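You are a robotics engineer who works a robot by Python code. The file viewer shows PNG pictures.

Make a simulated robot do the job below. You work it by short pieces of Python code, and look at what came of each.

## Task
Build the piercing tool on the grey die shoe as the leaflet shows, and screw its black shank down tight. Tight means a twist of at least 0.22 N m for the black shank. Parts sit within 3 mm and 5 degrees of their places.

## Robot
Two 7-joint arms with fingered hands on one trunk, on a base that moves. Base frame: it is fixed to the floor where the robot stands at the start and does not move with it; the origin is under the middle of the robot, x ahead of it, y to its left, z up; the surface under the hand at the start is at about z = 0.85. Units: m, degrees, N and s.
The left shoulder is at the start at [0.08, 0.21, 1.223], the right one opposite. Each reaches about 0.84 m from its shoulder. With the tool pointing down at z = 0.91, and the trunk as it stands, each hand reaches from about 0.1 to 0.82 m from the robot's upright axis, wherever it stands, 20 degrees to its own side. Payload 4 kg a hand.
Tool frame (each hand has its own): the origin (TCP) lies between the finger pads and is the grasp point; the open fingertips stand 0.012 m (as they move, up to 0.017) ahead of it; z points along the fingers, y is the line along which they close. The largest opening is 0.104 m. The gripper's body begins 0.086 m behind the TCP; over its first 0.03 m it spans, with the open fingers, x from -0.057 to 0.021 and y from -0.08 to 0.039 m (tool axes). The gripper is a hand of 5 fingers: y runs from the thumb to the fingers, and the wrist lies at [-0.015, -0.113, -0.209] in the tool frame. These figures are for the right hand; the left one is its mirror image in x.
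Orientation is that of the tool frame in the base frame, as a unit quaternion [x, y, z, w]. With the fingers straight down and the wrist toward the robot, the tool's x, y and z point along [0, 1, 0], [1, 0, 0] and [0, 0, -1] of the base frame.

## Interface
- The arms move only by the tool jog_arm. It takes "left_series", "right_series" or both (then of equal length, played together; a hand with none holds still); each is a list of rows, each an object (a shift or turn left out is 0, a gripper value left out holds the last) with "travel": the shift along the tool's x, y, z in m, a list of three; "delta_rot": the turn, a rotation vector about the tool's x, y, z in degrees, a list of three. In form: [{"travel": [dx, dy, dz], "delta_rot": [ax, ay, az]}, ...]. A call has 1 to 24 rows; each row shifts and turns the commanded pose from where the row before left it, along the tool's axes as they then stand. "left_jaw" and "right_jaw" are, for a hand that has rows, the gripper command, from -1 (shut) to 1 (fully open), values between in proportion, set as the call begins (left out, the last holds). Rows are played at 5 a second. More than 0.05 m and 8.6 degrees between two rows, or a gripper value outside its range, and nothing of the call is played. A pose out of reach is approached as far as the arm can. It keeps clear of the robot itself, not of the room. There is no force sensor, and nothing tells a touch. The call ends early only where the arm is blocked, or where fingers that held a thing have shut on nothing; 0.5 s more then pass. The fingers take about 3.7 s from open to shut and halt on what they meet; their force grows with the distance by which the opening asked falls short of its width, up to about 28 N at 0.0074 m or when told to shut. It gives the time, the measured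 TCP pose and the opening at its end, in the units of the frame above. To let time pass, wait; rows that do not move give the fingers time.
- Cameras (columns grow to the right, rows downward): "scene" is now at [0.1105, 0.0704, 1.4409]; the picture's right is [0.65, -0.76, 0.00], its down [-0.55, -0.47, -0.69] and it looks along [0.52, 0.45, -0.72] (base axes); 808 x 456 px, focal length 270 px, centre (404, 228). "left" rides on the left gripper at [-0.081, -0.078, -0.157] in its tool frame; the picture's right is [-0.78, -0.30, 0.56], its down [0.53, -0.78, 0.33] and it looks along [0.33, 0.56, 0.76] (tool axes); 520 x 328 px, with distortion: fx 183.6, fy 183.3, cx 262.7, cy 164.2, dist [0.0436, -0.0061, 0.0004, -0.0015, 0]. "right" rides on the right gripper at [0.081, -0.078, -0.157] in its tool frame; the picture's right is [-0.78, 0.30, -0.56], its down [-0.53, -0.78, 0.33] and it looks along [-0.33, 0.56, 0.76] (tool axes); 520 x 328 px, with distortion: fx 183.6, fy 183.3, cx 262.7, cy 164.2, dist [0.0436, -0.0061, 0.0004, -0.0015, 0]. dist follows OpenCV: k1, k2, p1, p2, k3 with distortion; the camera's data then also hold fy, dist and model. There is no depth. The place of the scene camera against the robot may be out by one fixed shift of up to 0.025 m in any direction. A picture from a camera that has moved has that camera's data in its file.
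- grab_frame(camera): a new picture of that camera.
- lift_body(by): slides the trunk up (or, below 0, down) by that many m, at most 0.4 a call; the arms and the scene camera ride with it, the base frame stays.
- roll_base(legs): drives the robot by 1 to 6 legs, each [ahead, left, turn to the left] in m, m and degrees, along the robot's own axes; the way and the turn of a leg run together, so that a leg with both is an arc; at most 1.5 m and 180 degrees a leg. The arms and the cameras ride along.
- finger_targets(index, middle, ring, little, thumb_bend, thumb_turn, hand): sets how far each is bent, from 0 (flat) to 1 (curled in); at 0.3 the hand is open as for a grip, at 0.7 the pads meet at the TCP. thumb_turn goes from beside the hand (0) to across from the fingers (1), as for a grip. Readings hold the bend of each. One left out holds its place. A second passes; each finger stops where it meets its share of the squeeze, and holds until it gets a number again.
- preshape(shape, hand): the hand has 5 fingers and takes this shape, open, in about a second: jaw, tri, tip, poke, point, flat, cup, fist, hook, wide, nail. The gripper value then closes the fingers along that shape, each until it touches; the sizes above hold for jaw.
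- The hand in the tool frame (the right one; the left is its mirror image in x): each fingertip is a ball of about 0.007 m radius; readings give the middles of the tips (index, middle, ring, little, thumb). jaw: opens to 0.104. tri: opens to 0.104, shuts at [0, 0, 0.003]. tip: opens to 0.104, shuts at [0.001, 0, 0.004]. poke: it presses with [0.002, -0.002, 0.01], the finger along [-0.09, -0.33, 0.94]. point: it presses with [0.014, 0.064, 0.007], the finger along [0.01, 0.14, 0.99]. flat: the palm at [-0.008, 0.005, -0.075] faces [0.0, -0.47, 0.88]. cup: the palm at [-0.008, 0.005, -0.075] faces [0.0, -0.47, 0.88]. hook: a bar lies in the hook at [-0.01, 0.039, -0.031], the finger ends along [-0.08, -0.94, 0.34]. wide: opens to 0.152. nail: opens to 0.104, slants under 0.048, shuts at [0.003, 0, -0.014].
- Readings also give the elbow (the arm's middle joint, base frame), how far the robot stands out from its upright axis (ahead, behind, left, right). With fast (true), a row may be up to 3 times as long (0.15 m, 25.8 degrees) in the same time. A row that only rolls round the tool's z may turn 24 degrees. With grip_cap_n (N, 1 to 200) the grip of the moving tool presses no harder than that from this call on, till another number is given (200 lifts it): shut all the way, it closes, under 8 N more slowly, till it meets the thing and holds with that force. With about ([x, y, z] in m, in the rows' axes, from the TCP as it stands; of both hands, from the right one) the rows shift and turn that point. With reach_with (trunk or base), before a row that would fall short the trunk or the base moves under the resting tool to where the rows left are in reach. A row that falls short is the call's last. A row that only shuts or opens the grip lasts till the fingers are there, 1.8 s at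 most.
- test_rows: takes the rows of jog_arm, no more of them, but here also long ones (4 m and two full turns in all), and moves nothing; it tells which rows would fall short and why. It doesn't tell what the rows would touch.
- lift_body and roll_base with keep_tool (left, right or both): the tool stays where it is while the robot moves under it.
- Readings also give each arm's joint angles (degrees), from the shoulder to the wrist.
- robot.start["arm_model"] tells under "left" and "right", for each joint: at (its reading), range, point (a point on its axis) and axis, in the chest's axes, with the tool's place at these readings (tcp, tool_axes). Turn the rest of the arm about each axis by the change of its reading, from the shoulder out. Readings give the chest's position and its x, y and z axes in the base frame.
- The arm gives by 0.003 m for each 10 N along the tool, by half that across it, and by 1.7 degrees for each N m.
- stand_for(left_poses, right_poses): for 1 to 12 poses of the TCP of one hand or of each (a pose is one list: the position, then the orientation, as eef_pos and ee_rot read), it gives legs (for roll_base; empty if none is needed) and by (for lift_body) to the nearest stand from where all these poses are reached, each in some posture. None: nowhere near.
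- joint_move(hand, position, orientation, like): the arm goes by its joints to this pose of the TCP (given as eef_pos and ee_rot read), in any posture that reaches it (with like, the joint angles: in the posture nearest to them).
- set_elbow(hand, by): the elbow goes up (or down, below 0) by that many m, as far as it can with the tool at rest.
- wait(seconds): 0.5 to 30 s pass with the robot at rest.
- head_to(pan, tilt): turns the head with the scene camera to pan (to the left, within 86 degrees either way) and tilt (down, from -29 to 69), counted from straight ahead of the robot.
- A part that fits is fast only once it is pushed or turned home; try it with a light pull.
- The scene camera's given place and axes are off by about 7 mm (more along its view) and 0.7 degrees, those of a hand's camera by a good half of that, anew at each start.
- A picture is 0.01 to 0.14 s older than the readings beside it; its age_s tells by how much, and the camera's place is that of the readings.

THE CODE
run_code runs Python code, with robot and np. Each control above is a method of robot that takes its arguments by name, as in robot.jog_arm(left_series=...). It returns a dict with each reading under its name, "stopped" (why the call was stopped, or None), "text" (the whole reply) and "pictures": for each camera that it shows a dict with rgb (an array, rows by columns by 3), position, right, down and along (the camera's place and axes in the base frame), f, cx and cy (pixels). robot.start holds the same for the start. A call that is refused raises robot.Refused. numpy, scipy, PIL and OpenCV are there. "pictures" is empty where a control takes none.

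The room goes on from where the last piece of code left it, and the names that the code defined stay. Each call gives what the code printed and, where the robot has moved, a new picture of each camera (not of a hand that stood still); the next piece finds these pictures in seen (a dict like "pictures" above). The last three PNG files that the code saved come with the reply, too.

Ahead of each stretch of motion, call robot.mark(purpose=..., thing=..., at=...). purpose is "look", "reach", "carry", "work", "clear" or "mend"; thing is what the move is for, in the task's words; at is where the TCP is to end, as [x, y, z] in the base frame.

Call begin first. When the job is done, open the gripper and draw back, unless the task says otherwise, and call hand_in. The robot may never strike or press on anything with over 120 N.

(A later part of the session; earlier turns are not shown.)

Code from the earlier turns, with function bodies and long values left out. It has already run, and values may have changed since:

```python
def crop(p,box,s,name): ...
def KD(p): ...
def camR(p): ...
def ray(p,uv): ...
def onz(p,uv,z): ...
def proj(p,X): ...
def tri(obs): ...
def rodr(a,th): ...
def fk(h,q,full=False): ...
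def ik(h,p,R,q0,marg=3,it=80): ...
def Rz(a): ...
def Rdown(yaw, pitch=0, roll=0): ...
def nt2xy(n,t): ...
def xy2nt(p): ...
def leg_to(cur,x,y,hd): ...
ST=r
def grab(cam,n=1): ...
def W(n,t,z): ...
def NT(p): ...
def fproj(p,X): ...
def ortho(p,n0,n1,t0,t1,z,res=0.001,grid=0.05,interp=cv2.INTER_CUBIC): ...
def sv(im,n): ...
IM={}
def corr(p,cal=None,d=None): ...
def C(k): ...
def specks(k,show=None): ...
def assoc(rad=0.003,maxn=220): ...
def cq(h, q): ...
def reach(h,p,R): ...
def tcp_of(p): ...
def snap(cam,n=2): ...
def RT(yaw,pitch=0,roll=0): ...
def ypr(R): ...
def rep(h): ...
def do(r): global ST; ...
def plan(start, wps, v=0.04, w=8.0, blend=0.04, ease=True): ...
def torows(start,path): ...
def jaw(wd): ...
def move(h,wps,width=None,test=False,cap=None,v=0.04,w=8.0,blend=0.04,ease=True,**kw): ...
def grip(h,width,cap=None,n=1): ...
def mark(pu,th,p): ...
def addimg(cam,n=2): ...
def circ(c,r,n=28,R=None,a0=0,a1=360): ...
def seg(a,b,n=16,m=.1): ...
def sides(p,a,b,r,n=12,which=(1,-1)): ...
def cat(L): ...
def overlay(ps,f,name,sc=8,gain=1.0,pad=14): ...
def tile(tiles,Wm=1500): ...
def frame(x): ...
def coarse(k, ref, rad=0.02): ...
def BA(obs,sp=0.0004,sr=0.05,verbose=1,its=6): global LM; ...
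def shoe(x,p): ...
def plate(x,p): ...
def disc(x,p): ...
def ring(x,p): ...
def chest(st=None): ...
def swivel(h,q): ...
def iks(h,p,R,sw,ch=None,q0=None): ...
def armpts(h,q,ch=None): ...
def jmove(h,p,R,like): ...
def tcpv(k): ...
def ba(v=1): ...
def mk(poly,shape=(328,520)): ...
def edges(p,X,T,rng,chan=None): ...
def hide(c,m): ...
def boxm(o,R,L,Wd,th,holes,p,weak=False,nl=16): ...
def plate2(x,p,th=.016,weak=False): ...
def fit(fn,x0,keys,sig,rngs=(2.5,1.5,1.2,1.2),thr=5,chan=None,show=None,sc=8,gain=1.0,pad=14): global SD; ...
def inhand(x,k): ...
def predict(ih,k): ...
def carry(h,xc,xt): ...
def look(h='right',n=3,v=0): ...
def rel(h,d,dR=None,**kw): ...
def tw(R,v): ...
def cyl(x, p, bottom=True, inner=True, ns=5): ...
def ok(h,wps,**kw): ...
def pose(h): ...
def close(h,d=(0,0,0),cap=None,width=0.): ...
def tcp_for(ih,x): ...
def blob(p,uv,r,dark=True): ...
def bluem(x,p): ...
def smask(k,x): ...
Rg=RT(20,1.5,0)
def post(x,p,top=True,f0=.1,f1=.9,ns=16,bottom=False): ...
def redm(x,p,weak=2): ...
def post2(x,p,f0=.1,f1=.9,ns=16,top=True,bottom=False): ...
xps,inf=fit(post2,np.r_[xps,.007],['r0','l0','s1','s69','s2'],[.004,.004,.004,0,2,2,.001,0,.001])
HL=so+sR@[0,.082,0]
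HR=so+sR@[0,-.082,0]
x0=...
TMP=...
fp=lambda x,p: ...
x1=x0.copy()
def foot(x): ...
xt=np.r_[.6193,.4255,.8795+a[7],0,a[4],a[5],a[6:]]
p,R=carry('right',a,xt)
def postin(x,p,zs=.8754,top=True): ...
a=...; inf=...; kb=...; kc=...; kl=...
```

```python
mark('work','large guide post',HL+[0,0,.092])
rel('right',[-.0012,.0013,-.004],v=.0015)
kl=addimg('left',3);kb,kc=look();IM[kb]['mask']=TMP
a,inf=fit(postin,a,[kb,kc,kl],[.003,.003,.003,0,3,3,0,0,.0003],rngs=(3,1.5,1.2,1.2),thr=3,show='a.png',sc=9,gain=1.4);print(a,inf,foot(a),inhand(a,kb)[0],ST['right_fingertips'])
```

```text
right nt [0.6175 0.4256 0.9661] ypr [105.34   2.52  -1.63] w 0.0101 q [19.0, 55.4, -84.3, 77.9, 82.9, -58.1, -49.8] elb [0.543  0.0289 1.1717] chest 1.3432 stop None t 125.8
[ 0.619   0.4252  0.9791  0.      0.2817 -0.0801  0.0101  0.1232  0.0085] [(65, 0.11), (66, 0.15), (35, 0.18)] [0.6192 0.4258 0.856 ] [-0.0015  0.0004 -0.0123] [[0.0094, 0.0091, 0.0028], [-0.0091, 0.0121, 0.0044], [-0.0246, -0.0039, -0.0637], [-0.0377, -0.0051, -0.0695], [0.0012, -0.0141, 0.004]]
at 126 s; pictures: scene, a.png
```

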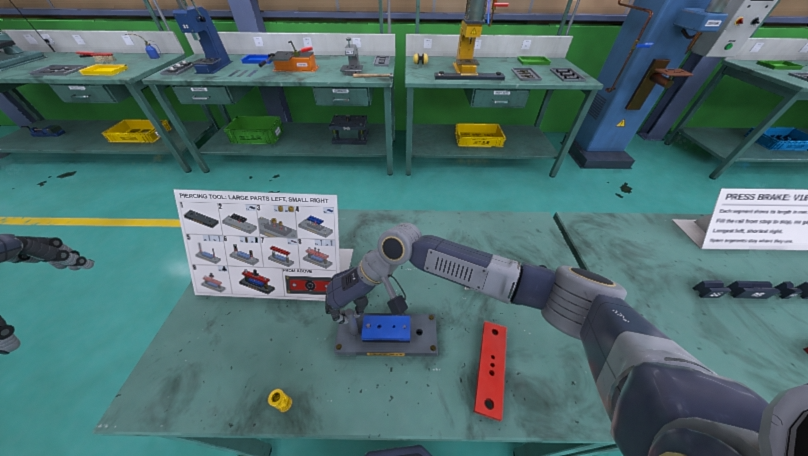

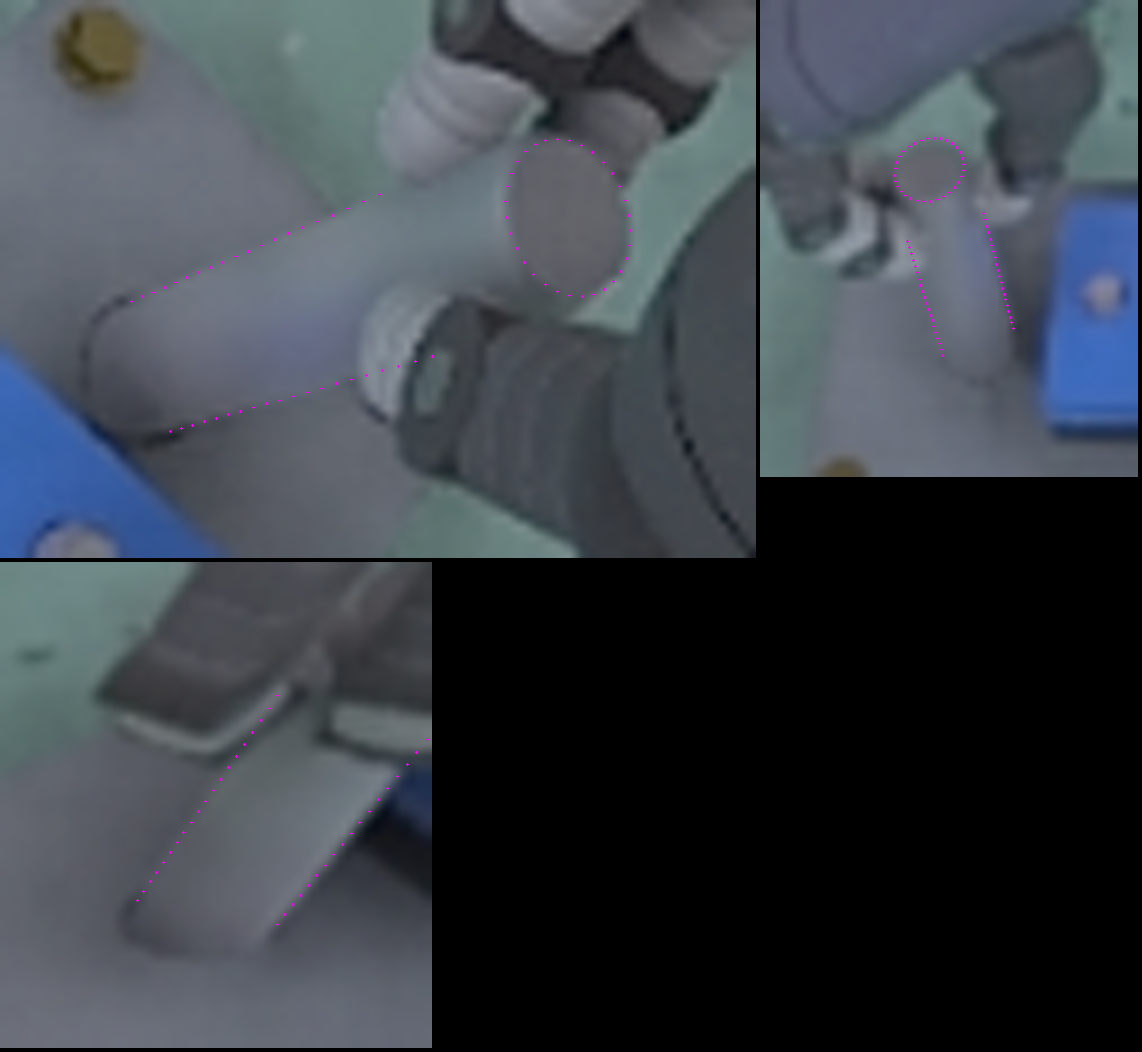

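```python
def move(h,wps,width=None,cap=None,v=0.04,w=8.0,blend=0.04,ease=True,settle=0,**kw):
    s0=pose(h);rows=torows(s0,plan(s0,wps,v,w,blend,ease))+[{}]*settle
    for i in range(0,len(rows),24):
        a={h+'_series':rows[i:i+24]}
        if i==0 and width is not None: a[h+'_jaw']=jaw(width)
        if i==0 and cap is not None: a['grip_cap_n']=cap
        r=do(robot.jog_arm(**a,**kw))
        if r['stopped']: print(r['text']);break
    rep(h)
PL=a.copy()
mark('clear','large guide post',HL+[0,0,.14])
grip('right',.04)
p,R=pose('right')
o,Rp=frame(xps);g=o-Rp[:,2]*.011
mark('reach','small guide post',g)
wp=[(p+[0,0,.055],R),(g+[0,0,.055],Rg),(g+[0,0,.035],Rg)]
if ok('right',wp,w=8.4,v=.038,blend=.025):
    move('right',wp,w=8.4,v=.038,blend=.025)
    kl=addimg('left');k,ks_=look(v=2)
    IM[k]['mask']=mk([[(243,222),(249,215),(258,217),(272,218),(277,240),(244,245)]])
    a0,inf=fit(lambda x,p:post2(x,p,.05,.9),xps,[k,ks_],[.004,.004,0,0,1,1,0,0,0],show='a.png',sc=10,pad=20);print(a0,inf)
    PL,inf=fit(lambda x,p:post2(x,p,.05,.8),PL,[ks_,kl],[.003,.003,.003,0,3,3,0,0,.0003],thr=3,show='b.png');print('large',PL,inf)
```

```text
right nt [0.6179 0.4254 0.9619] ypr [105.32   2.4   -1.58] w 0.0399 q [18.9, 55.1, -84.5, 77.6, 82.7, -57.9, -50.0] elb [0.5436 0.0302 1.169 ] chest 1.343 stop None t 127.5
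[[0.0087, 0.026, 0.0037], [-0.0085, 0.0271, 0.0048], [-0.025, -0.0064, -0.056], [-0.0353, -0.008, -0.0637], [0.0, -0.0286, 0.0035]] [0.55, 0.55, 0.95, 0.97, 0.53, 1.0]
right nt [0.7911 0.0468 0.9951] ypr [20.01  1.43  0.04] w 0.0402 q [68.4, 55.7, -82.2, 85.1, 55.1, -55.2, -0.1] elb [ 0.4032 -0.124   1.1743] chest 1.3433 stop None t 131.3
scene [ 5.6  4.1 -2.9] [ 0.18  0.19 -0.37] sd [0.5 4.5 4.9] [0.02 0.02 0.02]
left [-1.1  0.8 -1.2] [-0.51 -0.11 -0.05] sd [0.4 0.3 0.3] [0.03 0.04 0.03]
right [-0.4  0.5  4.2] [-0.28 -0.02  0.04] sd [0.1 0.1 0.1] [0.02 0.02 0.02]
shift [ 0.0002 -0.0002 -0.0171] zt 0.8505 0.0
r94 (108, 0.18) [-0.5  0.1  0.8] [-0.01  0.02 -0.02]
s95 (243, 0.12) [-0.1 -0.5  0.2] [-0.    0.01 -0.01]
[ 0.7908  0.0497  0.9713  0.     -1.2835 -3.6516  0.008   0.086   0.0065] [(55, 0.18), (60, 0.28)]
large [0.6189 0.4256 0.9789 0.     0.5616 0.0664 0.0101 0.1232 0.0092] [(62, 0.12), (37, 0.18)]
at 131 s; pictures: scene, right, a.png, b.png
```

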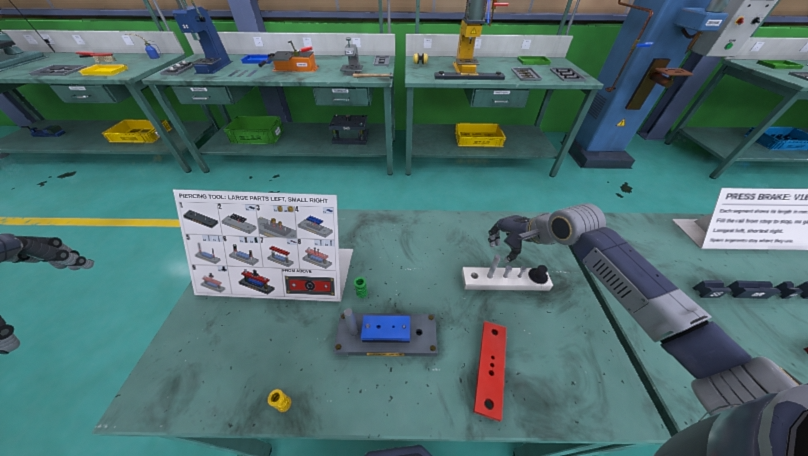

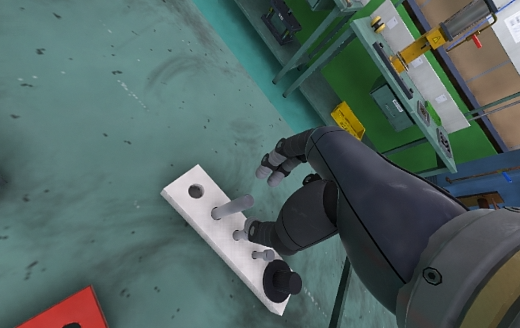

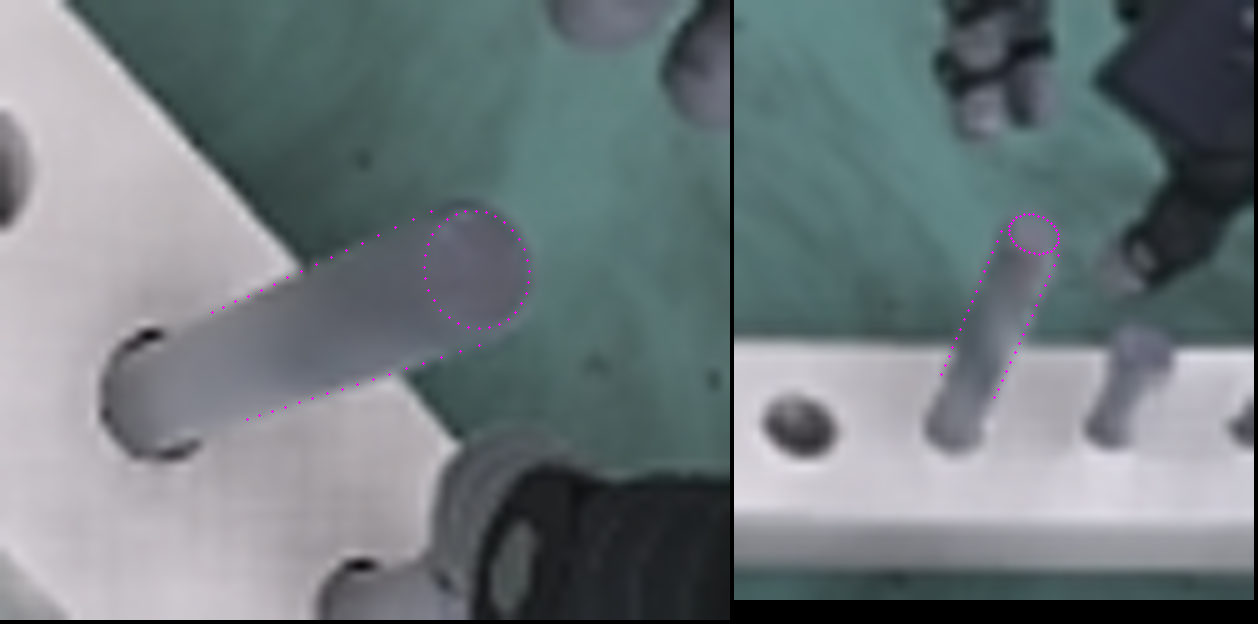

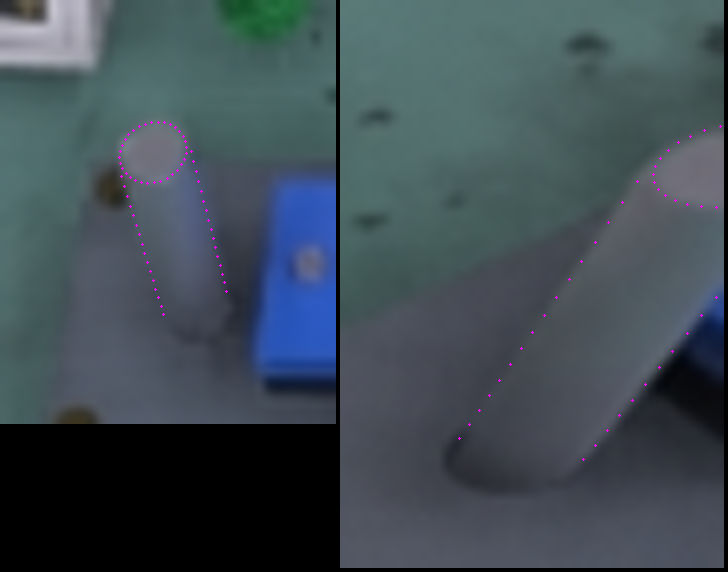

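```python
g=W(.7908,.0495,.960)
move('right',[(g,Rg)],v=.012,blend=.01,width=.034)
k0=addimg('right');ba(0)
a0,inf=fit(lambda x,p:post2(x,p,.05,.9),xps,[k0],[.004,.004,0,0,0,0,0,0,0]);p,R=tcpv(k0);d=R.T@(W(*a0[:3])-p);print(a0,inf,d)
if np.abs(d[:2]).max()<.004 and inf[0][0]>40:
    close('right',(d[0]+.001,d[1]-.0005,0),cap=13)
    k1=addimg('right');ba(0);IM[k1]['mask']=TMP
    a1,inf=fit(lambda x,p:post2(x,p,.3,.9),a0,[k1],[.004,.004,0,0,.5,.5,0,0,0],show='b.png',sc=10,pad=20);print(a1,inf,inhand(a1,k1)[0])
    if np.linalg.norm(a1[:2]-a0[:2])<.003:
        mark('carry','small guide post',HR+[0,0,.085])
        p,R=pose('right')
        move('right',[(p+[0,0,.04],R)],v=.01)
        wp=[(p+[0,0,.07],R),(HR+[0,0,.155],RT(105,2,-1)),(HR+[0,0,.135],RT(105,2,-1))]
        if not ST['stopped'] and ok('right',wp,w=8.4,v=.035,blend=.03):
            move('right',wp,w=8.4,v=.035,blend=.03,settle=1)
            kb,kc=look(v=2);IM[kb]['mask']=TMP
            x0=np.r_[predict(inhand(a1,k1),kb),.008,.115,.0065];x0[3]=0;print('pred',x0)
            a,inf=fit(fp,x0,[kb,kc],[.003,.003,.002,0,3,3,.0002,.003,.0003],rngs=(4,3,2,1.5,1.2,1.2),thr=3,show='a.png',sc=9,gain=1.4);print(a,inf,foot(a))
```

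```text
right nt [0.7905 0.0491 0.9599] ypr [20.    1.38  0.01] w 0.0333 q [68.0, 51.8, -83.8, 81.6, 52.7, -51.1, -2.1] elb [ 0.402  -0.1138  1.156 ] chest 1.3433 stop None t 132.6
[ 0.7915  0.0493  0.9713  0.     -0.009  -0.6449  0.008   0.086   0.0065] [(58, 0.19)] [-0.0009  0.0005 -0.0115]
right nt [0.7901 0.0494 0.9604] ypr [19.99  1.41 -0.01] w 0.0063 q [68.1, 51.8, -83.9, 81.8, 52.6, -51.2, -2.0] elb [ 0.401  -0.114   1.1567] chest 1.3433 stop None t 134.5
[[0.0091, 0.0076, 0.0036], [-0.0089, 0.0103, 0.0043], [-0.025, -0.0074, -0.0599], [-0.0359, -0.0081, -0.0646], [0.0014, -0.0126, 0.0034]] [0.7, 0.66, 0.98, 0.99, 0.67, 1.0]
[ 0.7927  0.049   0.9713  0.     -0.2321 -0.5012  0.008   0.086   0.0065] [(53, 0.11)] [-0.002   0.0018 -0.0108]
right nt [0.7888 0.052  0.9999] ypr [20.05  1.45 -0.02] w 0.0055 q [68.1, 55.8, -81.8, 86.2, 54.5, -56.1, 1.1] elb [ 0.4096 -0.1266  1.1711] chest 1.343 stop None t 135.8
right nt [0.6217 0.2614 1.0109] ypr [104.76   1.75  -1.  ] w 0.0066 q [50.4, 57.6, -87.2, 94.3, 90.2, -72.8, -60.3] elb [ 0.4768 -0.0893  1.1828] chest 1.3436 stop None t 138.9
scene [ 5.5  4.2 -3.1] [ 0.18  0.19 -0.37] sd [0.5 4.5 4.8] [0.02 0.02 0.02]
left [-1.   0.9 -1.3] [-0.51 -0.11 -0.05] sd [0.4 0.3 0.3] [0.03 0.04 0.03]
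right [-0.5  0.5  4.1] [-0.27 -0.02  0.04] sd [0.1 0.1 0.1] [0.02 0.02 0.02]
shift [ 0.0003 -0.0002 -0.0171] zt 0.8505 0.0
r98 (90, 0.21) [ 1.  -0.8 -0.4] [0.07 0.02 0.07]
s99 (210, 0.11) [-0.  -0.4  0.3] [-0.01  0.01 -0.01]
pred [ 0.6236  0.2633  1.0219  0.      1.0694 -1.1876  0.008   0.115   0.0065]
[ 0.6243  0.2628  1.0225  0.     -1.5585  0.4604  0.0081  0.1133  0.0064] [(77, 0.1), (68, 0.12)] [0.6233 0.2597 0.9092]
at 139 s; pictures: scene, right, b.png, a.png
```

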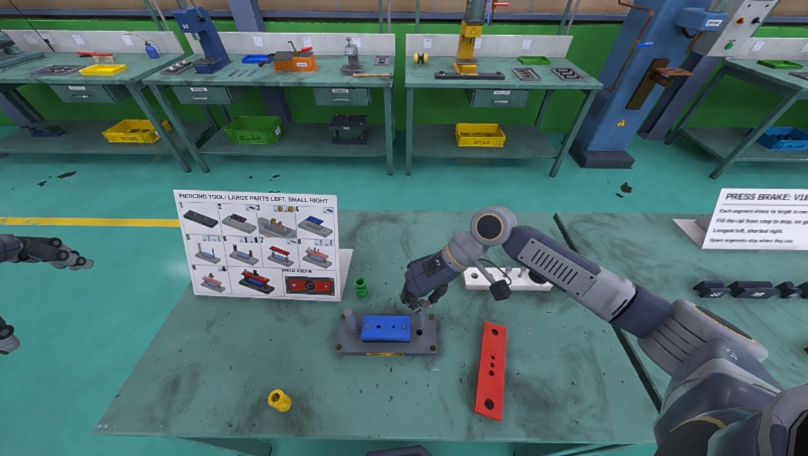

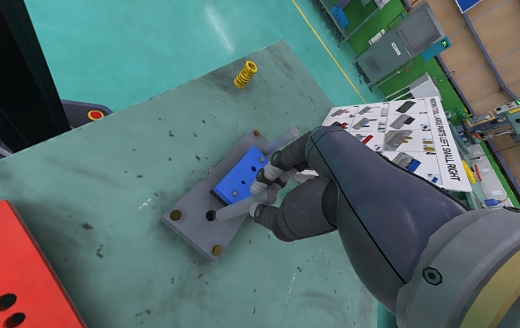

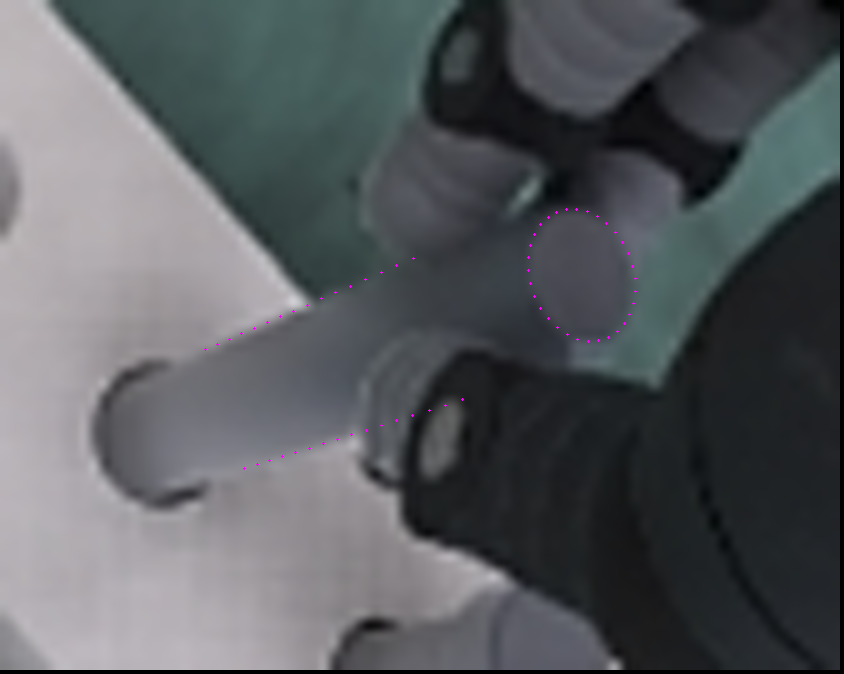

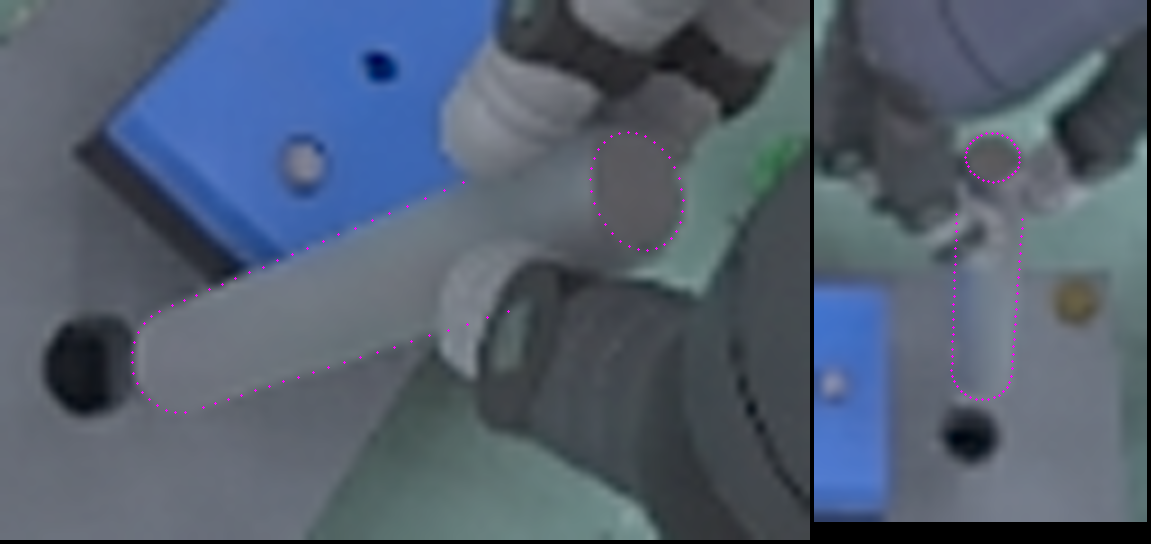

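```python
print(fit(disc,[*NT(HR),.0085],[kb,'s95','r5','r60'],[.002]*3+[.0005]))
xt=np.r_[.6204,.2614,.8805+a[7],0,0,0,a[6:]]
move('right',[carry('right',a,xt)],v=.01)
kb,kc=look();IM[kb]['mask']=TMP
a,inf=fit(fp,xt,[kb,kc],[.003,.003,.002,0,3,3,0,0,.0003],rngs=(2.5,1.5,1.2,1.2),thr=3,show='a.png',sc=9,gain=1.4);print(a,inf,foot(a))
```

```text
(array([0.6201, 0.2615, 0.8759, 0.0086]), [(24, 0.15), (24, 0.3), (24, 0.1), (23, 0.1)])
right nt [0.6175 0.2596 0.9795] ypr [104.85   3.2   -1.74] w 0.0066 q [52.9, 53.1, -90.0, 92.6, 88.0, -70.4, -65.1] elb [ 0.4624 -0.0854  1.1644] chest 1.343 stop None t 140.0
[ 0.6194  0.261   0.9927  0.      0.2308 -0.0739  0.0081  0.1133  0.0065] [(77, 0.1), (68, 0.26)] [0.6196 0.2615 0.8794]
at 140 s; pictures: scene, right, a.png
```

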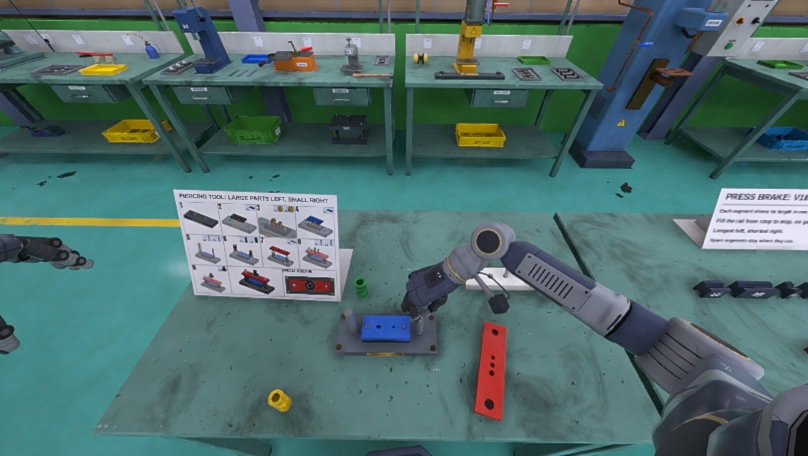

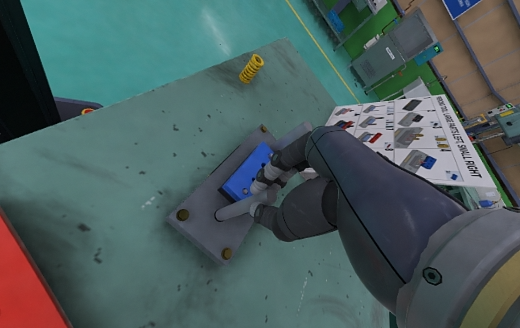

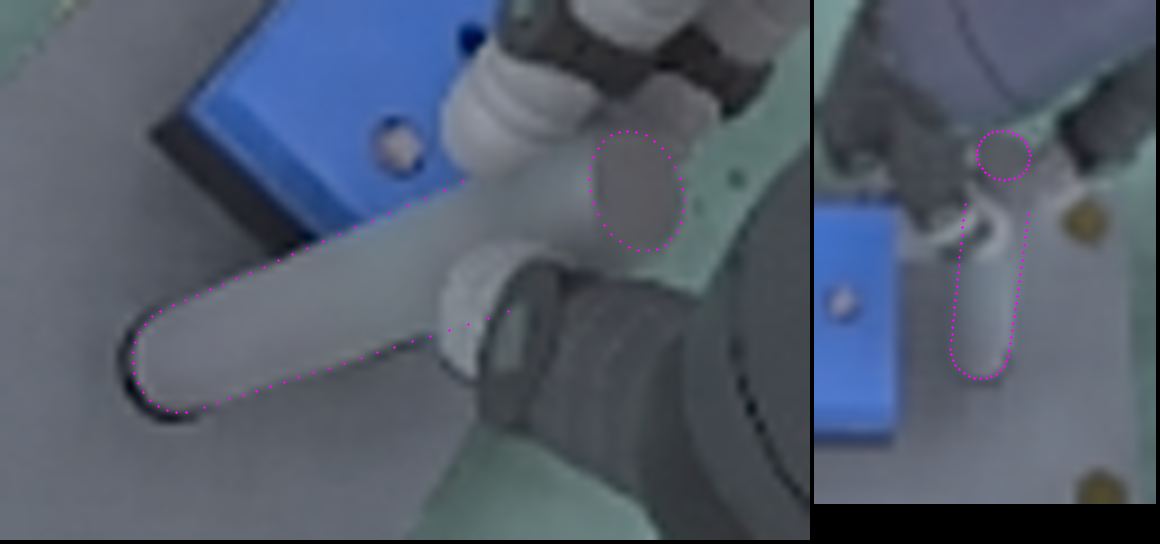

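```python
p,R=pose('right');p=p+W(.0004,0,-.001)
move('right',[(p,R),(p-[0,0,.008],R)],v=.002,blend=.0003,ease=False)
xt=a.copy();xt[2]-=.009
kb,kc=look();IM[kb]['mask']=TMP
a,inf=fit(postin,xt,[kb,kc],[.003,.003,.003,0,3,3,0,0,.0003],rngs=(2.5,1.5,1.2,1.2),thr=3);print(a,inf,foot(a),xt[2],inhand(a,kb)[0])
if abs(a[2]-xt[2])<.0018:
    mark('work','small guide post',HR+[0,0,.082])
    rel('right',[(.6202-a[0])*.7,(.2615-a[1])*.7,.969-a[2]-.003],v=.003)
    xt[2]=.969
    kb,kc=look();IM[kb]['mask']=TMP
    a,inf=fit(postin,xt,[kb,kc],[.003,.003,.003,0,3,3,0,0,.0003],rngs=(3,1.5,1.2,1.2),thr=3,show='a.png',sc=9,gain=1.4);print(a,inf,foot(a),xt[2],inhand(a,kb)[0])
```

```text
right nt [0.6187 0.2604 0.9715] ypr [104.82   3.18  -1.67] w 0.006 q [53.0, 52.2, -90.6, 91.7, 87.5, -69.9, -66.1] elb [ 0.4595 -0.0856  1.1592] chest 1.343 stop None t 141.3
[0.6197 0.2612 0.9842 0.     0.1408 0.061  0.0081 0.1133 0.0066] [(63, 0.19), (67, 0.38)] [0.6196 0.2615 0.8708] 0.9837169567541786 [-0.002   0.0009 -0.0121]
right nt [0.6192 0.2597 0.9579] ypr [104.69   3.32  -1.85] w 0.0064 q [52.8, 51.4, -91.7, 89.7, 87.4, -68.5, -68.0] elb [ 0.4562 -0.0834  1.1537] chest 1.3438 stop None t 143.2
[ 0.6205  0.262   0.9713  0.     -0.1442  0.078   0.0081  0.1133  0.0066] [(60, 0.11), (60, 0.28)] [0.6203 0.2617 0.858 ] 0.969 [-0.002   0.0013 -0.0128]
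at 143 s; pictures: scene, right, a.png
```

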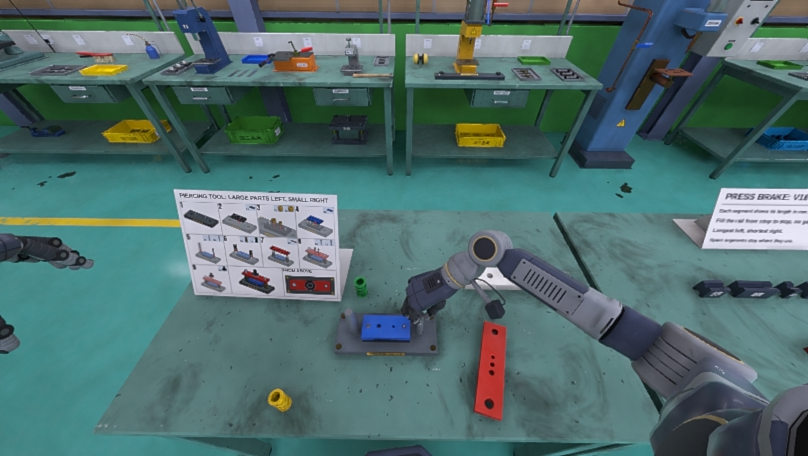

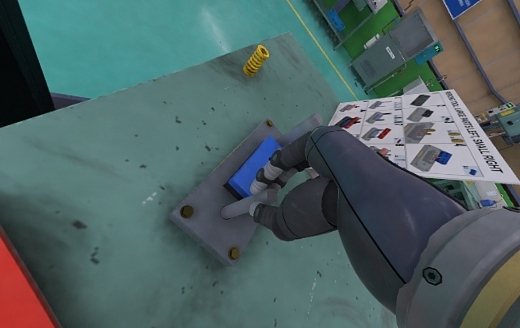

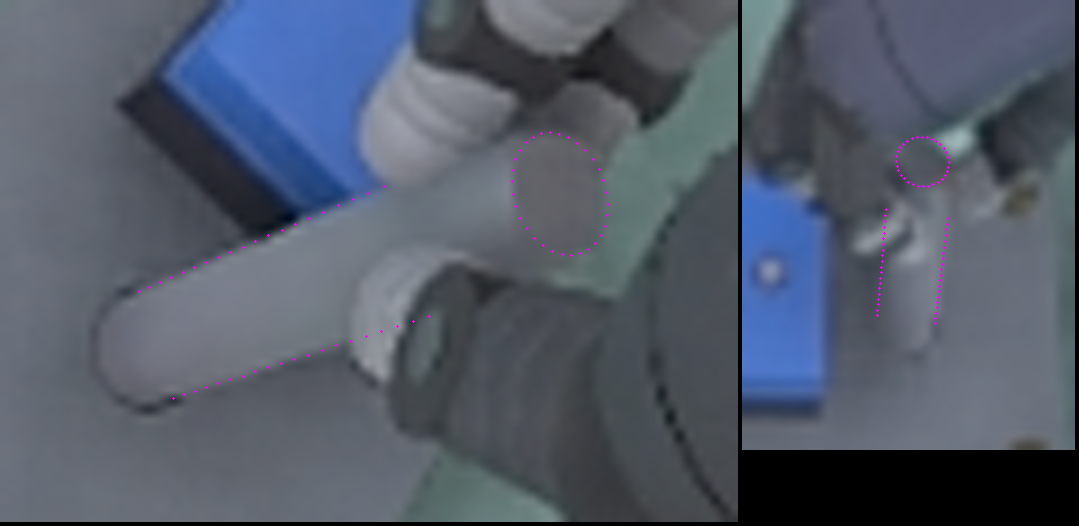

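```python
PS=a.copy()
mark('clear','small guide post',HR+[0,0,.13])
grip('right',.04)
gG=W(.743,.4231,.9035);gY=W(.4652,.5588,.9035)
RG=RT(35,1.5,0);RY=RT(-60,1.5,0)
p,R=pose('right')
wr=[(p+[0,0,.065],R),(gG+[0,0,.115],RG),(gG+[0,0,.04],RG)]
wl=[(gY+[0,0,.06],RY),(gY+[0,0,.04],RY)]
print(ok('right',wr,w=8.4,v=.038,blend=.025),ok('left',wl,w=8.4,v=.038))
print(ok('left',wl+[(gY,RY),(gY+[0,0,.15],RY),(HR+[0,0,.18],RT(-95)),(HR+[0,0,.05],RT(-95))],w=8.4,v=.038))
for sw in(20,50):
    print(iks('left',gY,RY,sw),iks('left',HR+[0,0,.16],RT(-95),sw))
```

```text
right nt [0.6203 0.2612 0.954 ] ypr [104.81   3.23  -1.73] w 0.0407 q [52.8, 51.1, -91.9, 89.3, 87.1, -68.3, -68.4] elb [ 0.4564 -0.0828  1.1553] chest 1.3423 stop None t 144.8
[[0.0091, 0.0263, 0.0037], [-0.008, 0.0274, 0.0031], [-0.0249, -0.0069, -0.0553], [-0.0361, -0.0082, -0.063], [-0.0005, -0.0279, 0.0033]] [0.55, 0.55, 0.95, 0.97, 0.55, 1.0]
True True
left hand would fall short: row 10, 11, 12, 13, 14 (row 10: joint 1 at its end (1 is at the shoulder); short by 0.071 m and 8.0 degrees; another posture of the arm reaches the last pose; with reach_with the robot looks for a place from which the rows are in reach)
left fingertips at the last pose, as now bent (base frame): [[0.525, 0.367, 0.923], [0.542, 0.37, 0.922], [0.559, 0.372, 0.926], [0.573, 0.378, 0.945], [0.508, 0.483, 0.924]]
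False
(array([-24.8689, -18.2033,  48.5854, 107.73  ,  52.2109, -92.8037, -84.7876]), np.float64(1.839308331242851e-13)) (array([ -5.9905,  38.7333, -31.8617,  82.9159,  53.2139, -94.2419, -51.7014]), np.float64(1.3511730127878195e-09))
(array([-55.4692, -38.2355,  58.1422, 107.7251,  68.5312, -71.7522, -72.8171]), np.float64(1.6591500193870138e-09)) (array([ 11.7498,  53.8745, -66.9843,  82.9163,  75.2208, -76.441 , -43.1238]), np.float64(3.922716853432799e-11))
at 145 s; pictures: scene, right
```

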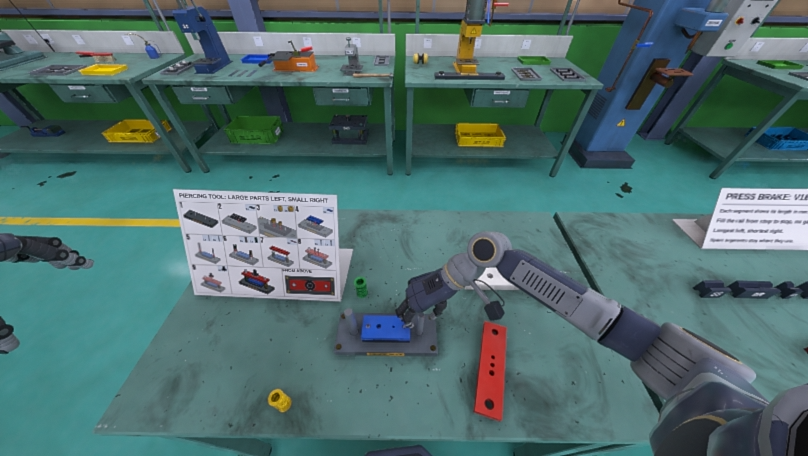

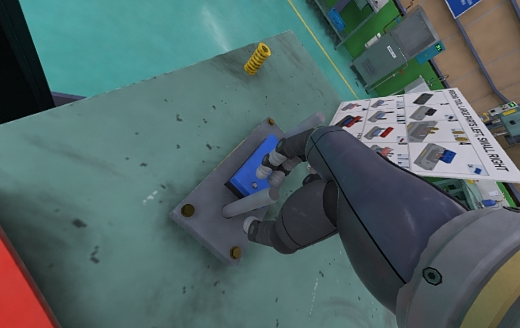

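```python
mark('reach','green spring',gG)
move('right',wr,w=8.4,v=.038,blend=.025,width=.052)
kl=addimg('left');k,ks_=look(v=2)
xg,inf=fit(ring,[.743,.4231,.9098,.0163,.0108],[k,kl,ks_],[.003]*3+[.001]*2,show='a.png',pad=20);print(xg,inf)
PS,inf=fit(lambda x,p:post2(x,p,.05,.55),PS,[ks_,k],[.003,.003,.003,0,.5,.5,0,0,.0003],thr=3,show='b.png');print('small',PS,inf)
```

```text
right nt [0.7437 0.4215 0.9429] ypr [35.32  1.69 -0.09] w 0.0504 q [11.8, 51.7, -79.8, 72.2, 28.2, -54.0, 37.5] elb [0.5382 0.0582 1.1528] chest 1.3428 stop None t 148.6
scene [ 5.5  3.5 -3.9] [ 0.18  0.2  -0.38] sd [0.5 4.3 4.6] [0.02 0.02 0.02]
left [-0.9  0.9 -1.1] [-0.51 -0.11 -0.07] sd [0.4 0.3 0.3] [0.03 0.04 0.03]
right [-0.5  0.5  4.2] [-0.27 -0.01  0.03] sd [0.1 0.1 0.1] [0.02 0.01 0.02]
shift [ 0.0004 -0.0003 -0.0182] zt 0.8505 0.0
r107 (24, 0.19) [-0.9 -0.3 -0.4] [-0.02  0.06 -0.02]
s108 (172, 0.11) [ 0.  -0.3  0.2] [-0.    0.01 -0.01]
[0.7426 0.423  0.9099 0.0164 0.0105] [(48, 0.2), (47, 0.2), (29, 0.21)]
small [ 0.6197  0.2618  0.9703  0.     -0.2085  0.1433  0.0081  0.1133  0.008 ] [(63, 0.12), (0, None)]
at 149 s; pictures: scene, right, a.png, b.png
```

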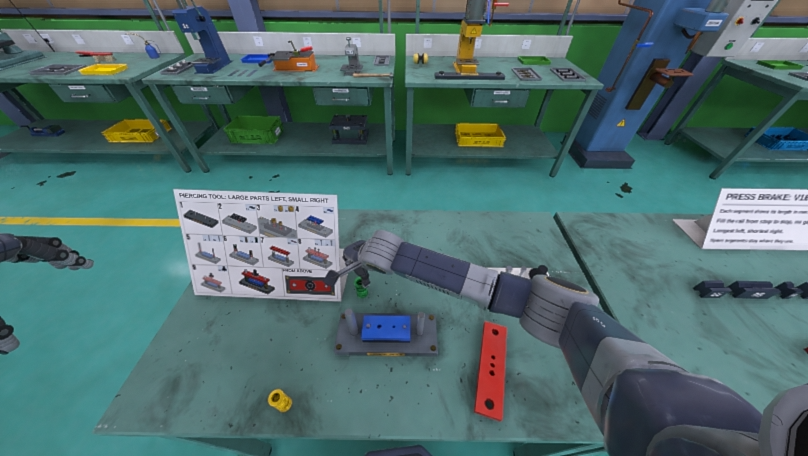

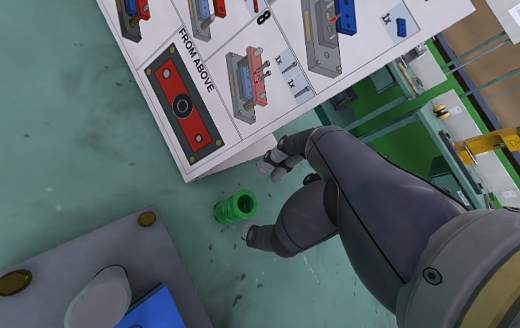

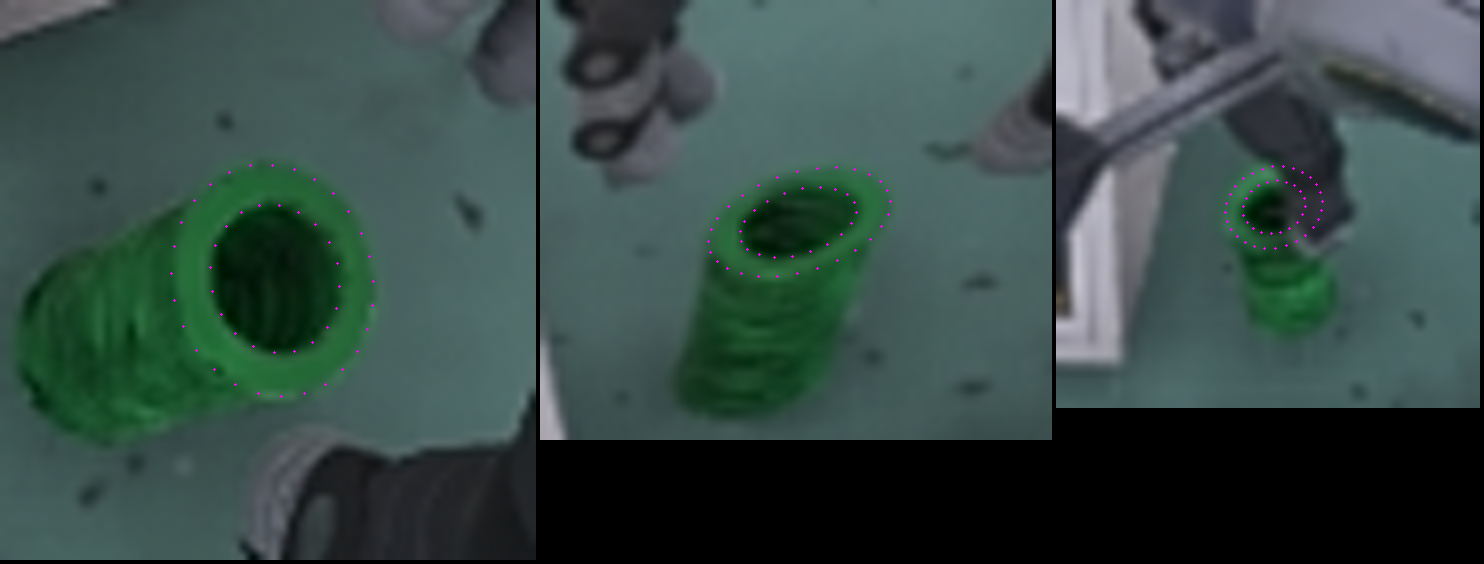

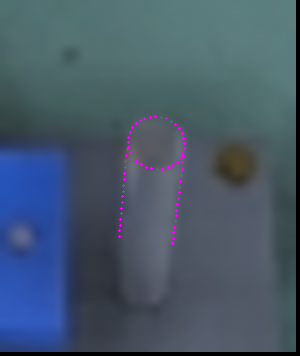

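```python
crop(IM[k],(90,0,480,190),3.8,'c.png')
gG=W(.7428,.4231,.9035)
move('right',[(gG,RG)],v=.013,blend=.01)
k0=addimg('right');ba(0)
a0,inf=fit(ring,xg,[k0],[.004,.004,0,.0003,.0003]);p,R=tcpv(k0);d=R.T@(W(*a0[:3])-p);print(a0,inf,d)
def spr(x,p): return cyl(x,p,ns=14)
gch=lambda im:(im[...,1]-.5*im[...,0]-.5*im[...,2])
if np.abs(d[:2]).max()<.004 and inf[0][0]>35:
    close('right',(d[0]+.0005,d[1],0),cap=10)
    k1=addimg('right');kl=addimg('left');ba(0)
    TMS=mk([[(244,217),(249,211),(257,211),(264,214),(275,215),(277,240),(243,240)]]);IM[k1]['mask']=TMS
    a1,inf=fit(spr,np.r_[a0[:3],0,0,0,.0162,.0107,.059],[k1],[.004,.004,0,0,1,1,.0003,.0003,0],show='b.png',sc=10,pad=20);print(a1,inf,inhand(a1,k1)[0])
    if np.linalg.norm(a1[:2]-a0[:2])<.003:
        mark('carry','green spring',HL+[0,0,.055])
        p,R=pose('right')
        wp=[(p+W(-.003,-.003,.05),R),(W(.715,.405,1.052),RT(55,1.5)),(HL+[0,0,.177],RT(105,1.5)),(HL+[0,0,.166],RT(105,1.5))]
        if ok('right',wp,w=8.4,v=.03,blend=.03):
            move('right',wp,w=8.4,v=.03,blend=.025,settle=1)
            kb,kc=look(v=2);IM[kb]['mask']=TMS
            x0=np.r_[predict(inhand(a1,k1),kb),a1[6:]];x0[3]=0;print('pred',x0)
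            a,inf=fit(spr,x0,[kb,kc],[.003,.003,.002,0,3,3,.0002,.0003,0],rngs=(3,2,1.5,1.2,1.2),show='a.png',sc=9,gain=1.4,pad=20);print(a,inf)
            o,R=frame(a);print('foot',NT(o-R[:,2]*.06))
```

```text
right nt [0.7425 0.4241 0.9051] ypr [34.71  1.5  -0.18] w 0.0504 q [9.8, 48.4, -80.0, 66.7, 24.9, -49.1, 38.4] elb [0.5252 0.0693 1.1402] chest 1.3428 stop None t 150.0
[0.7427 0.4234 0.9099 0.0164 0.0106] [(46, 0.21)] [-0.0009  0.0003 -0.0051]
right nt [0.7424 0.4241 0.9051] ypr [34.72  1.51 -0.18] w 0.0259 q [9.8, 48.4, -80.0, 66.7, 24.9, -49.1, 38.5] elb [0.5252 0.0693 1.1402] chest 1.3428 stop None t 151.9
[[0.0088, 0.019, 0.0042], [-0.0092, 0.0215, 0.0045], [-0.0249, -0.0069, -0.0605], [-0.0375, -0.0071, -0.0663], [0.0004, -0.0203, 0.0031]] [0.6, 0.59, 0.98, 0.99, 0.61, 1.0]
[ 0.7442  0.4232  0.9099  0.     -0.0142  0.0335  0.0161  0.011   0.059 ] [(71, 0.19)] [-0.0019  0.0014 -0.0051]
right nt [0.6186 0.4232 1.0404] ypr [104.91   1.51  -0.02] w 0.0256 q [17.8, 61.8, -77.4, 83.2, 84.6, -67.5, -41.3] elb [0.5614 0.0318 1.1964] chest 1.3426 stop None t 155.2
scene [ 5.5  3.3 -4.1] [ 0.18  0.2  -0.38] sd [0.5 4.3 4.6] [0.02 0.02 0.02]
left [-0.9  0.9 -1.1] [-0.5  -0.12 -0.07] sd [0.4 0.3 0.3] [0.03 0.04 0.03]
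right [-0.5  0.6  4.2] [-0.27 -0.01  0.03] sd [0.1 0.1 0.1] [0.02 0.01 0.02]
shift [ 0.0004 -0.0003 -0.0186] zt 0.8505 0.0
r112 (65, 0.13) [-0.1  0.6  0.8] [ 0.06 -0.03 -0.02]
s113 (162, 0.1) [-0.1 -0.4  0.3] [-0.    0.   -0.01]
pred [ 0.6206  0.4255  1.0461  0.     -0.0926  0.1182  0.0161  0.011   0.059 ]
[ 0.6198  0.4249  1.0463  0.     -0.004  -0.6433  0.0161  0.0103  0.059 ] [(79, 0.3), (87, 0.2)]
foot [0.6205 0.4249 0.9863]
at 155 s; pictures: scene, right, c.png, b.png, a.png
```

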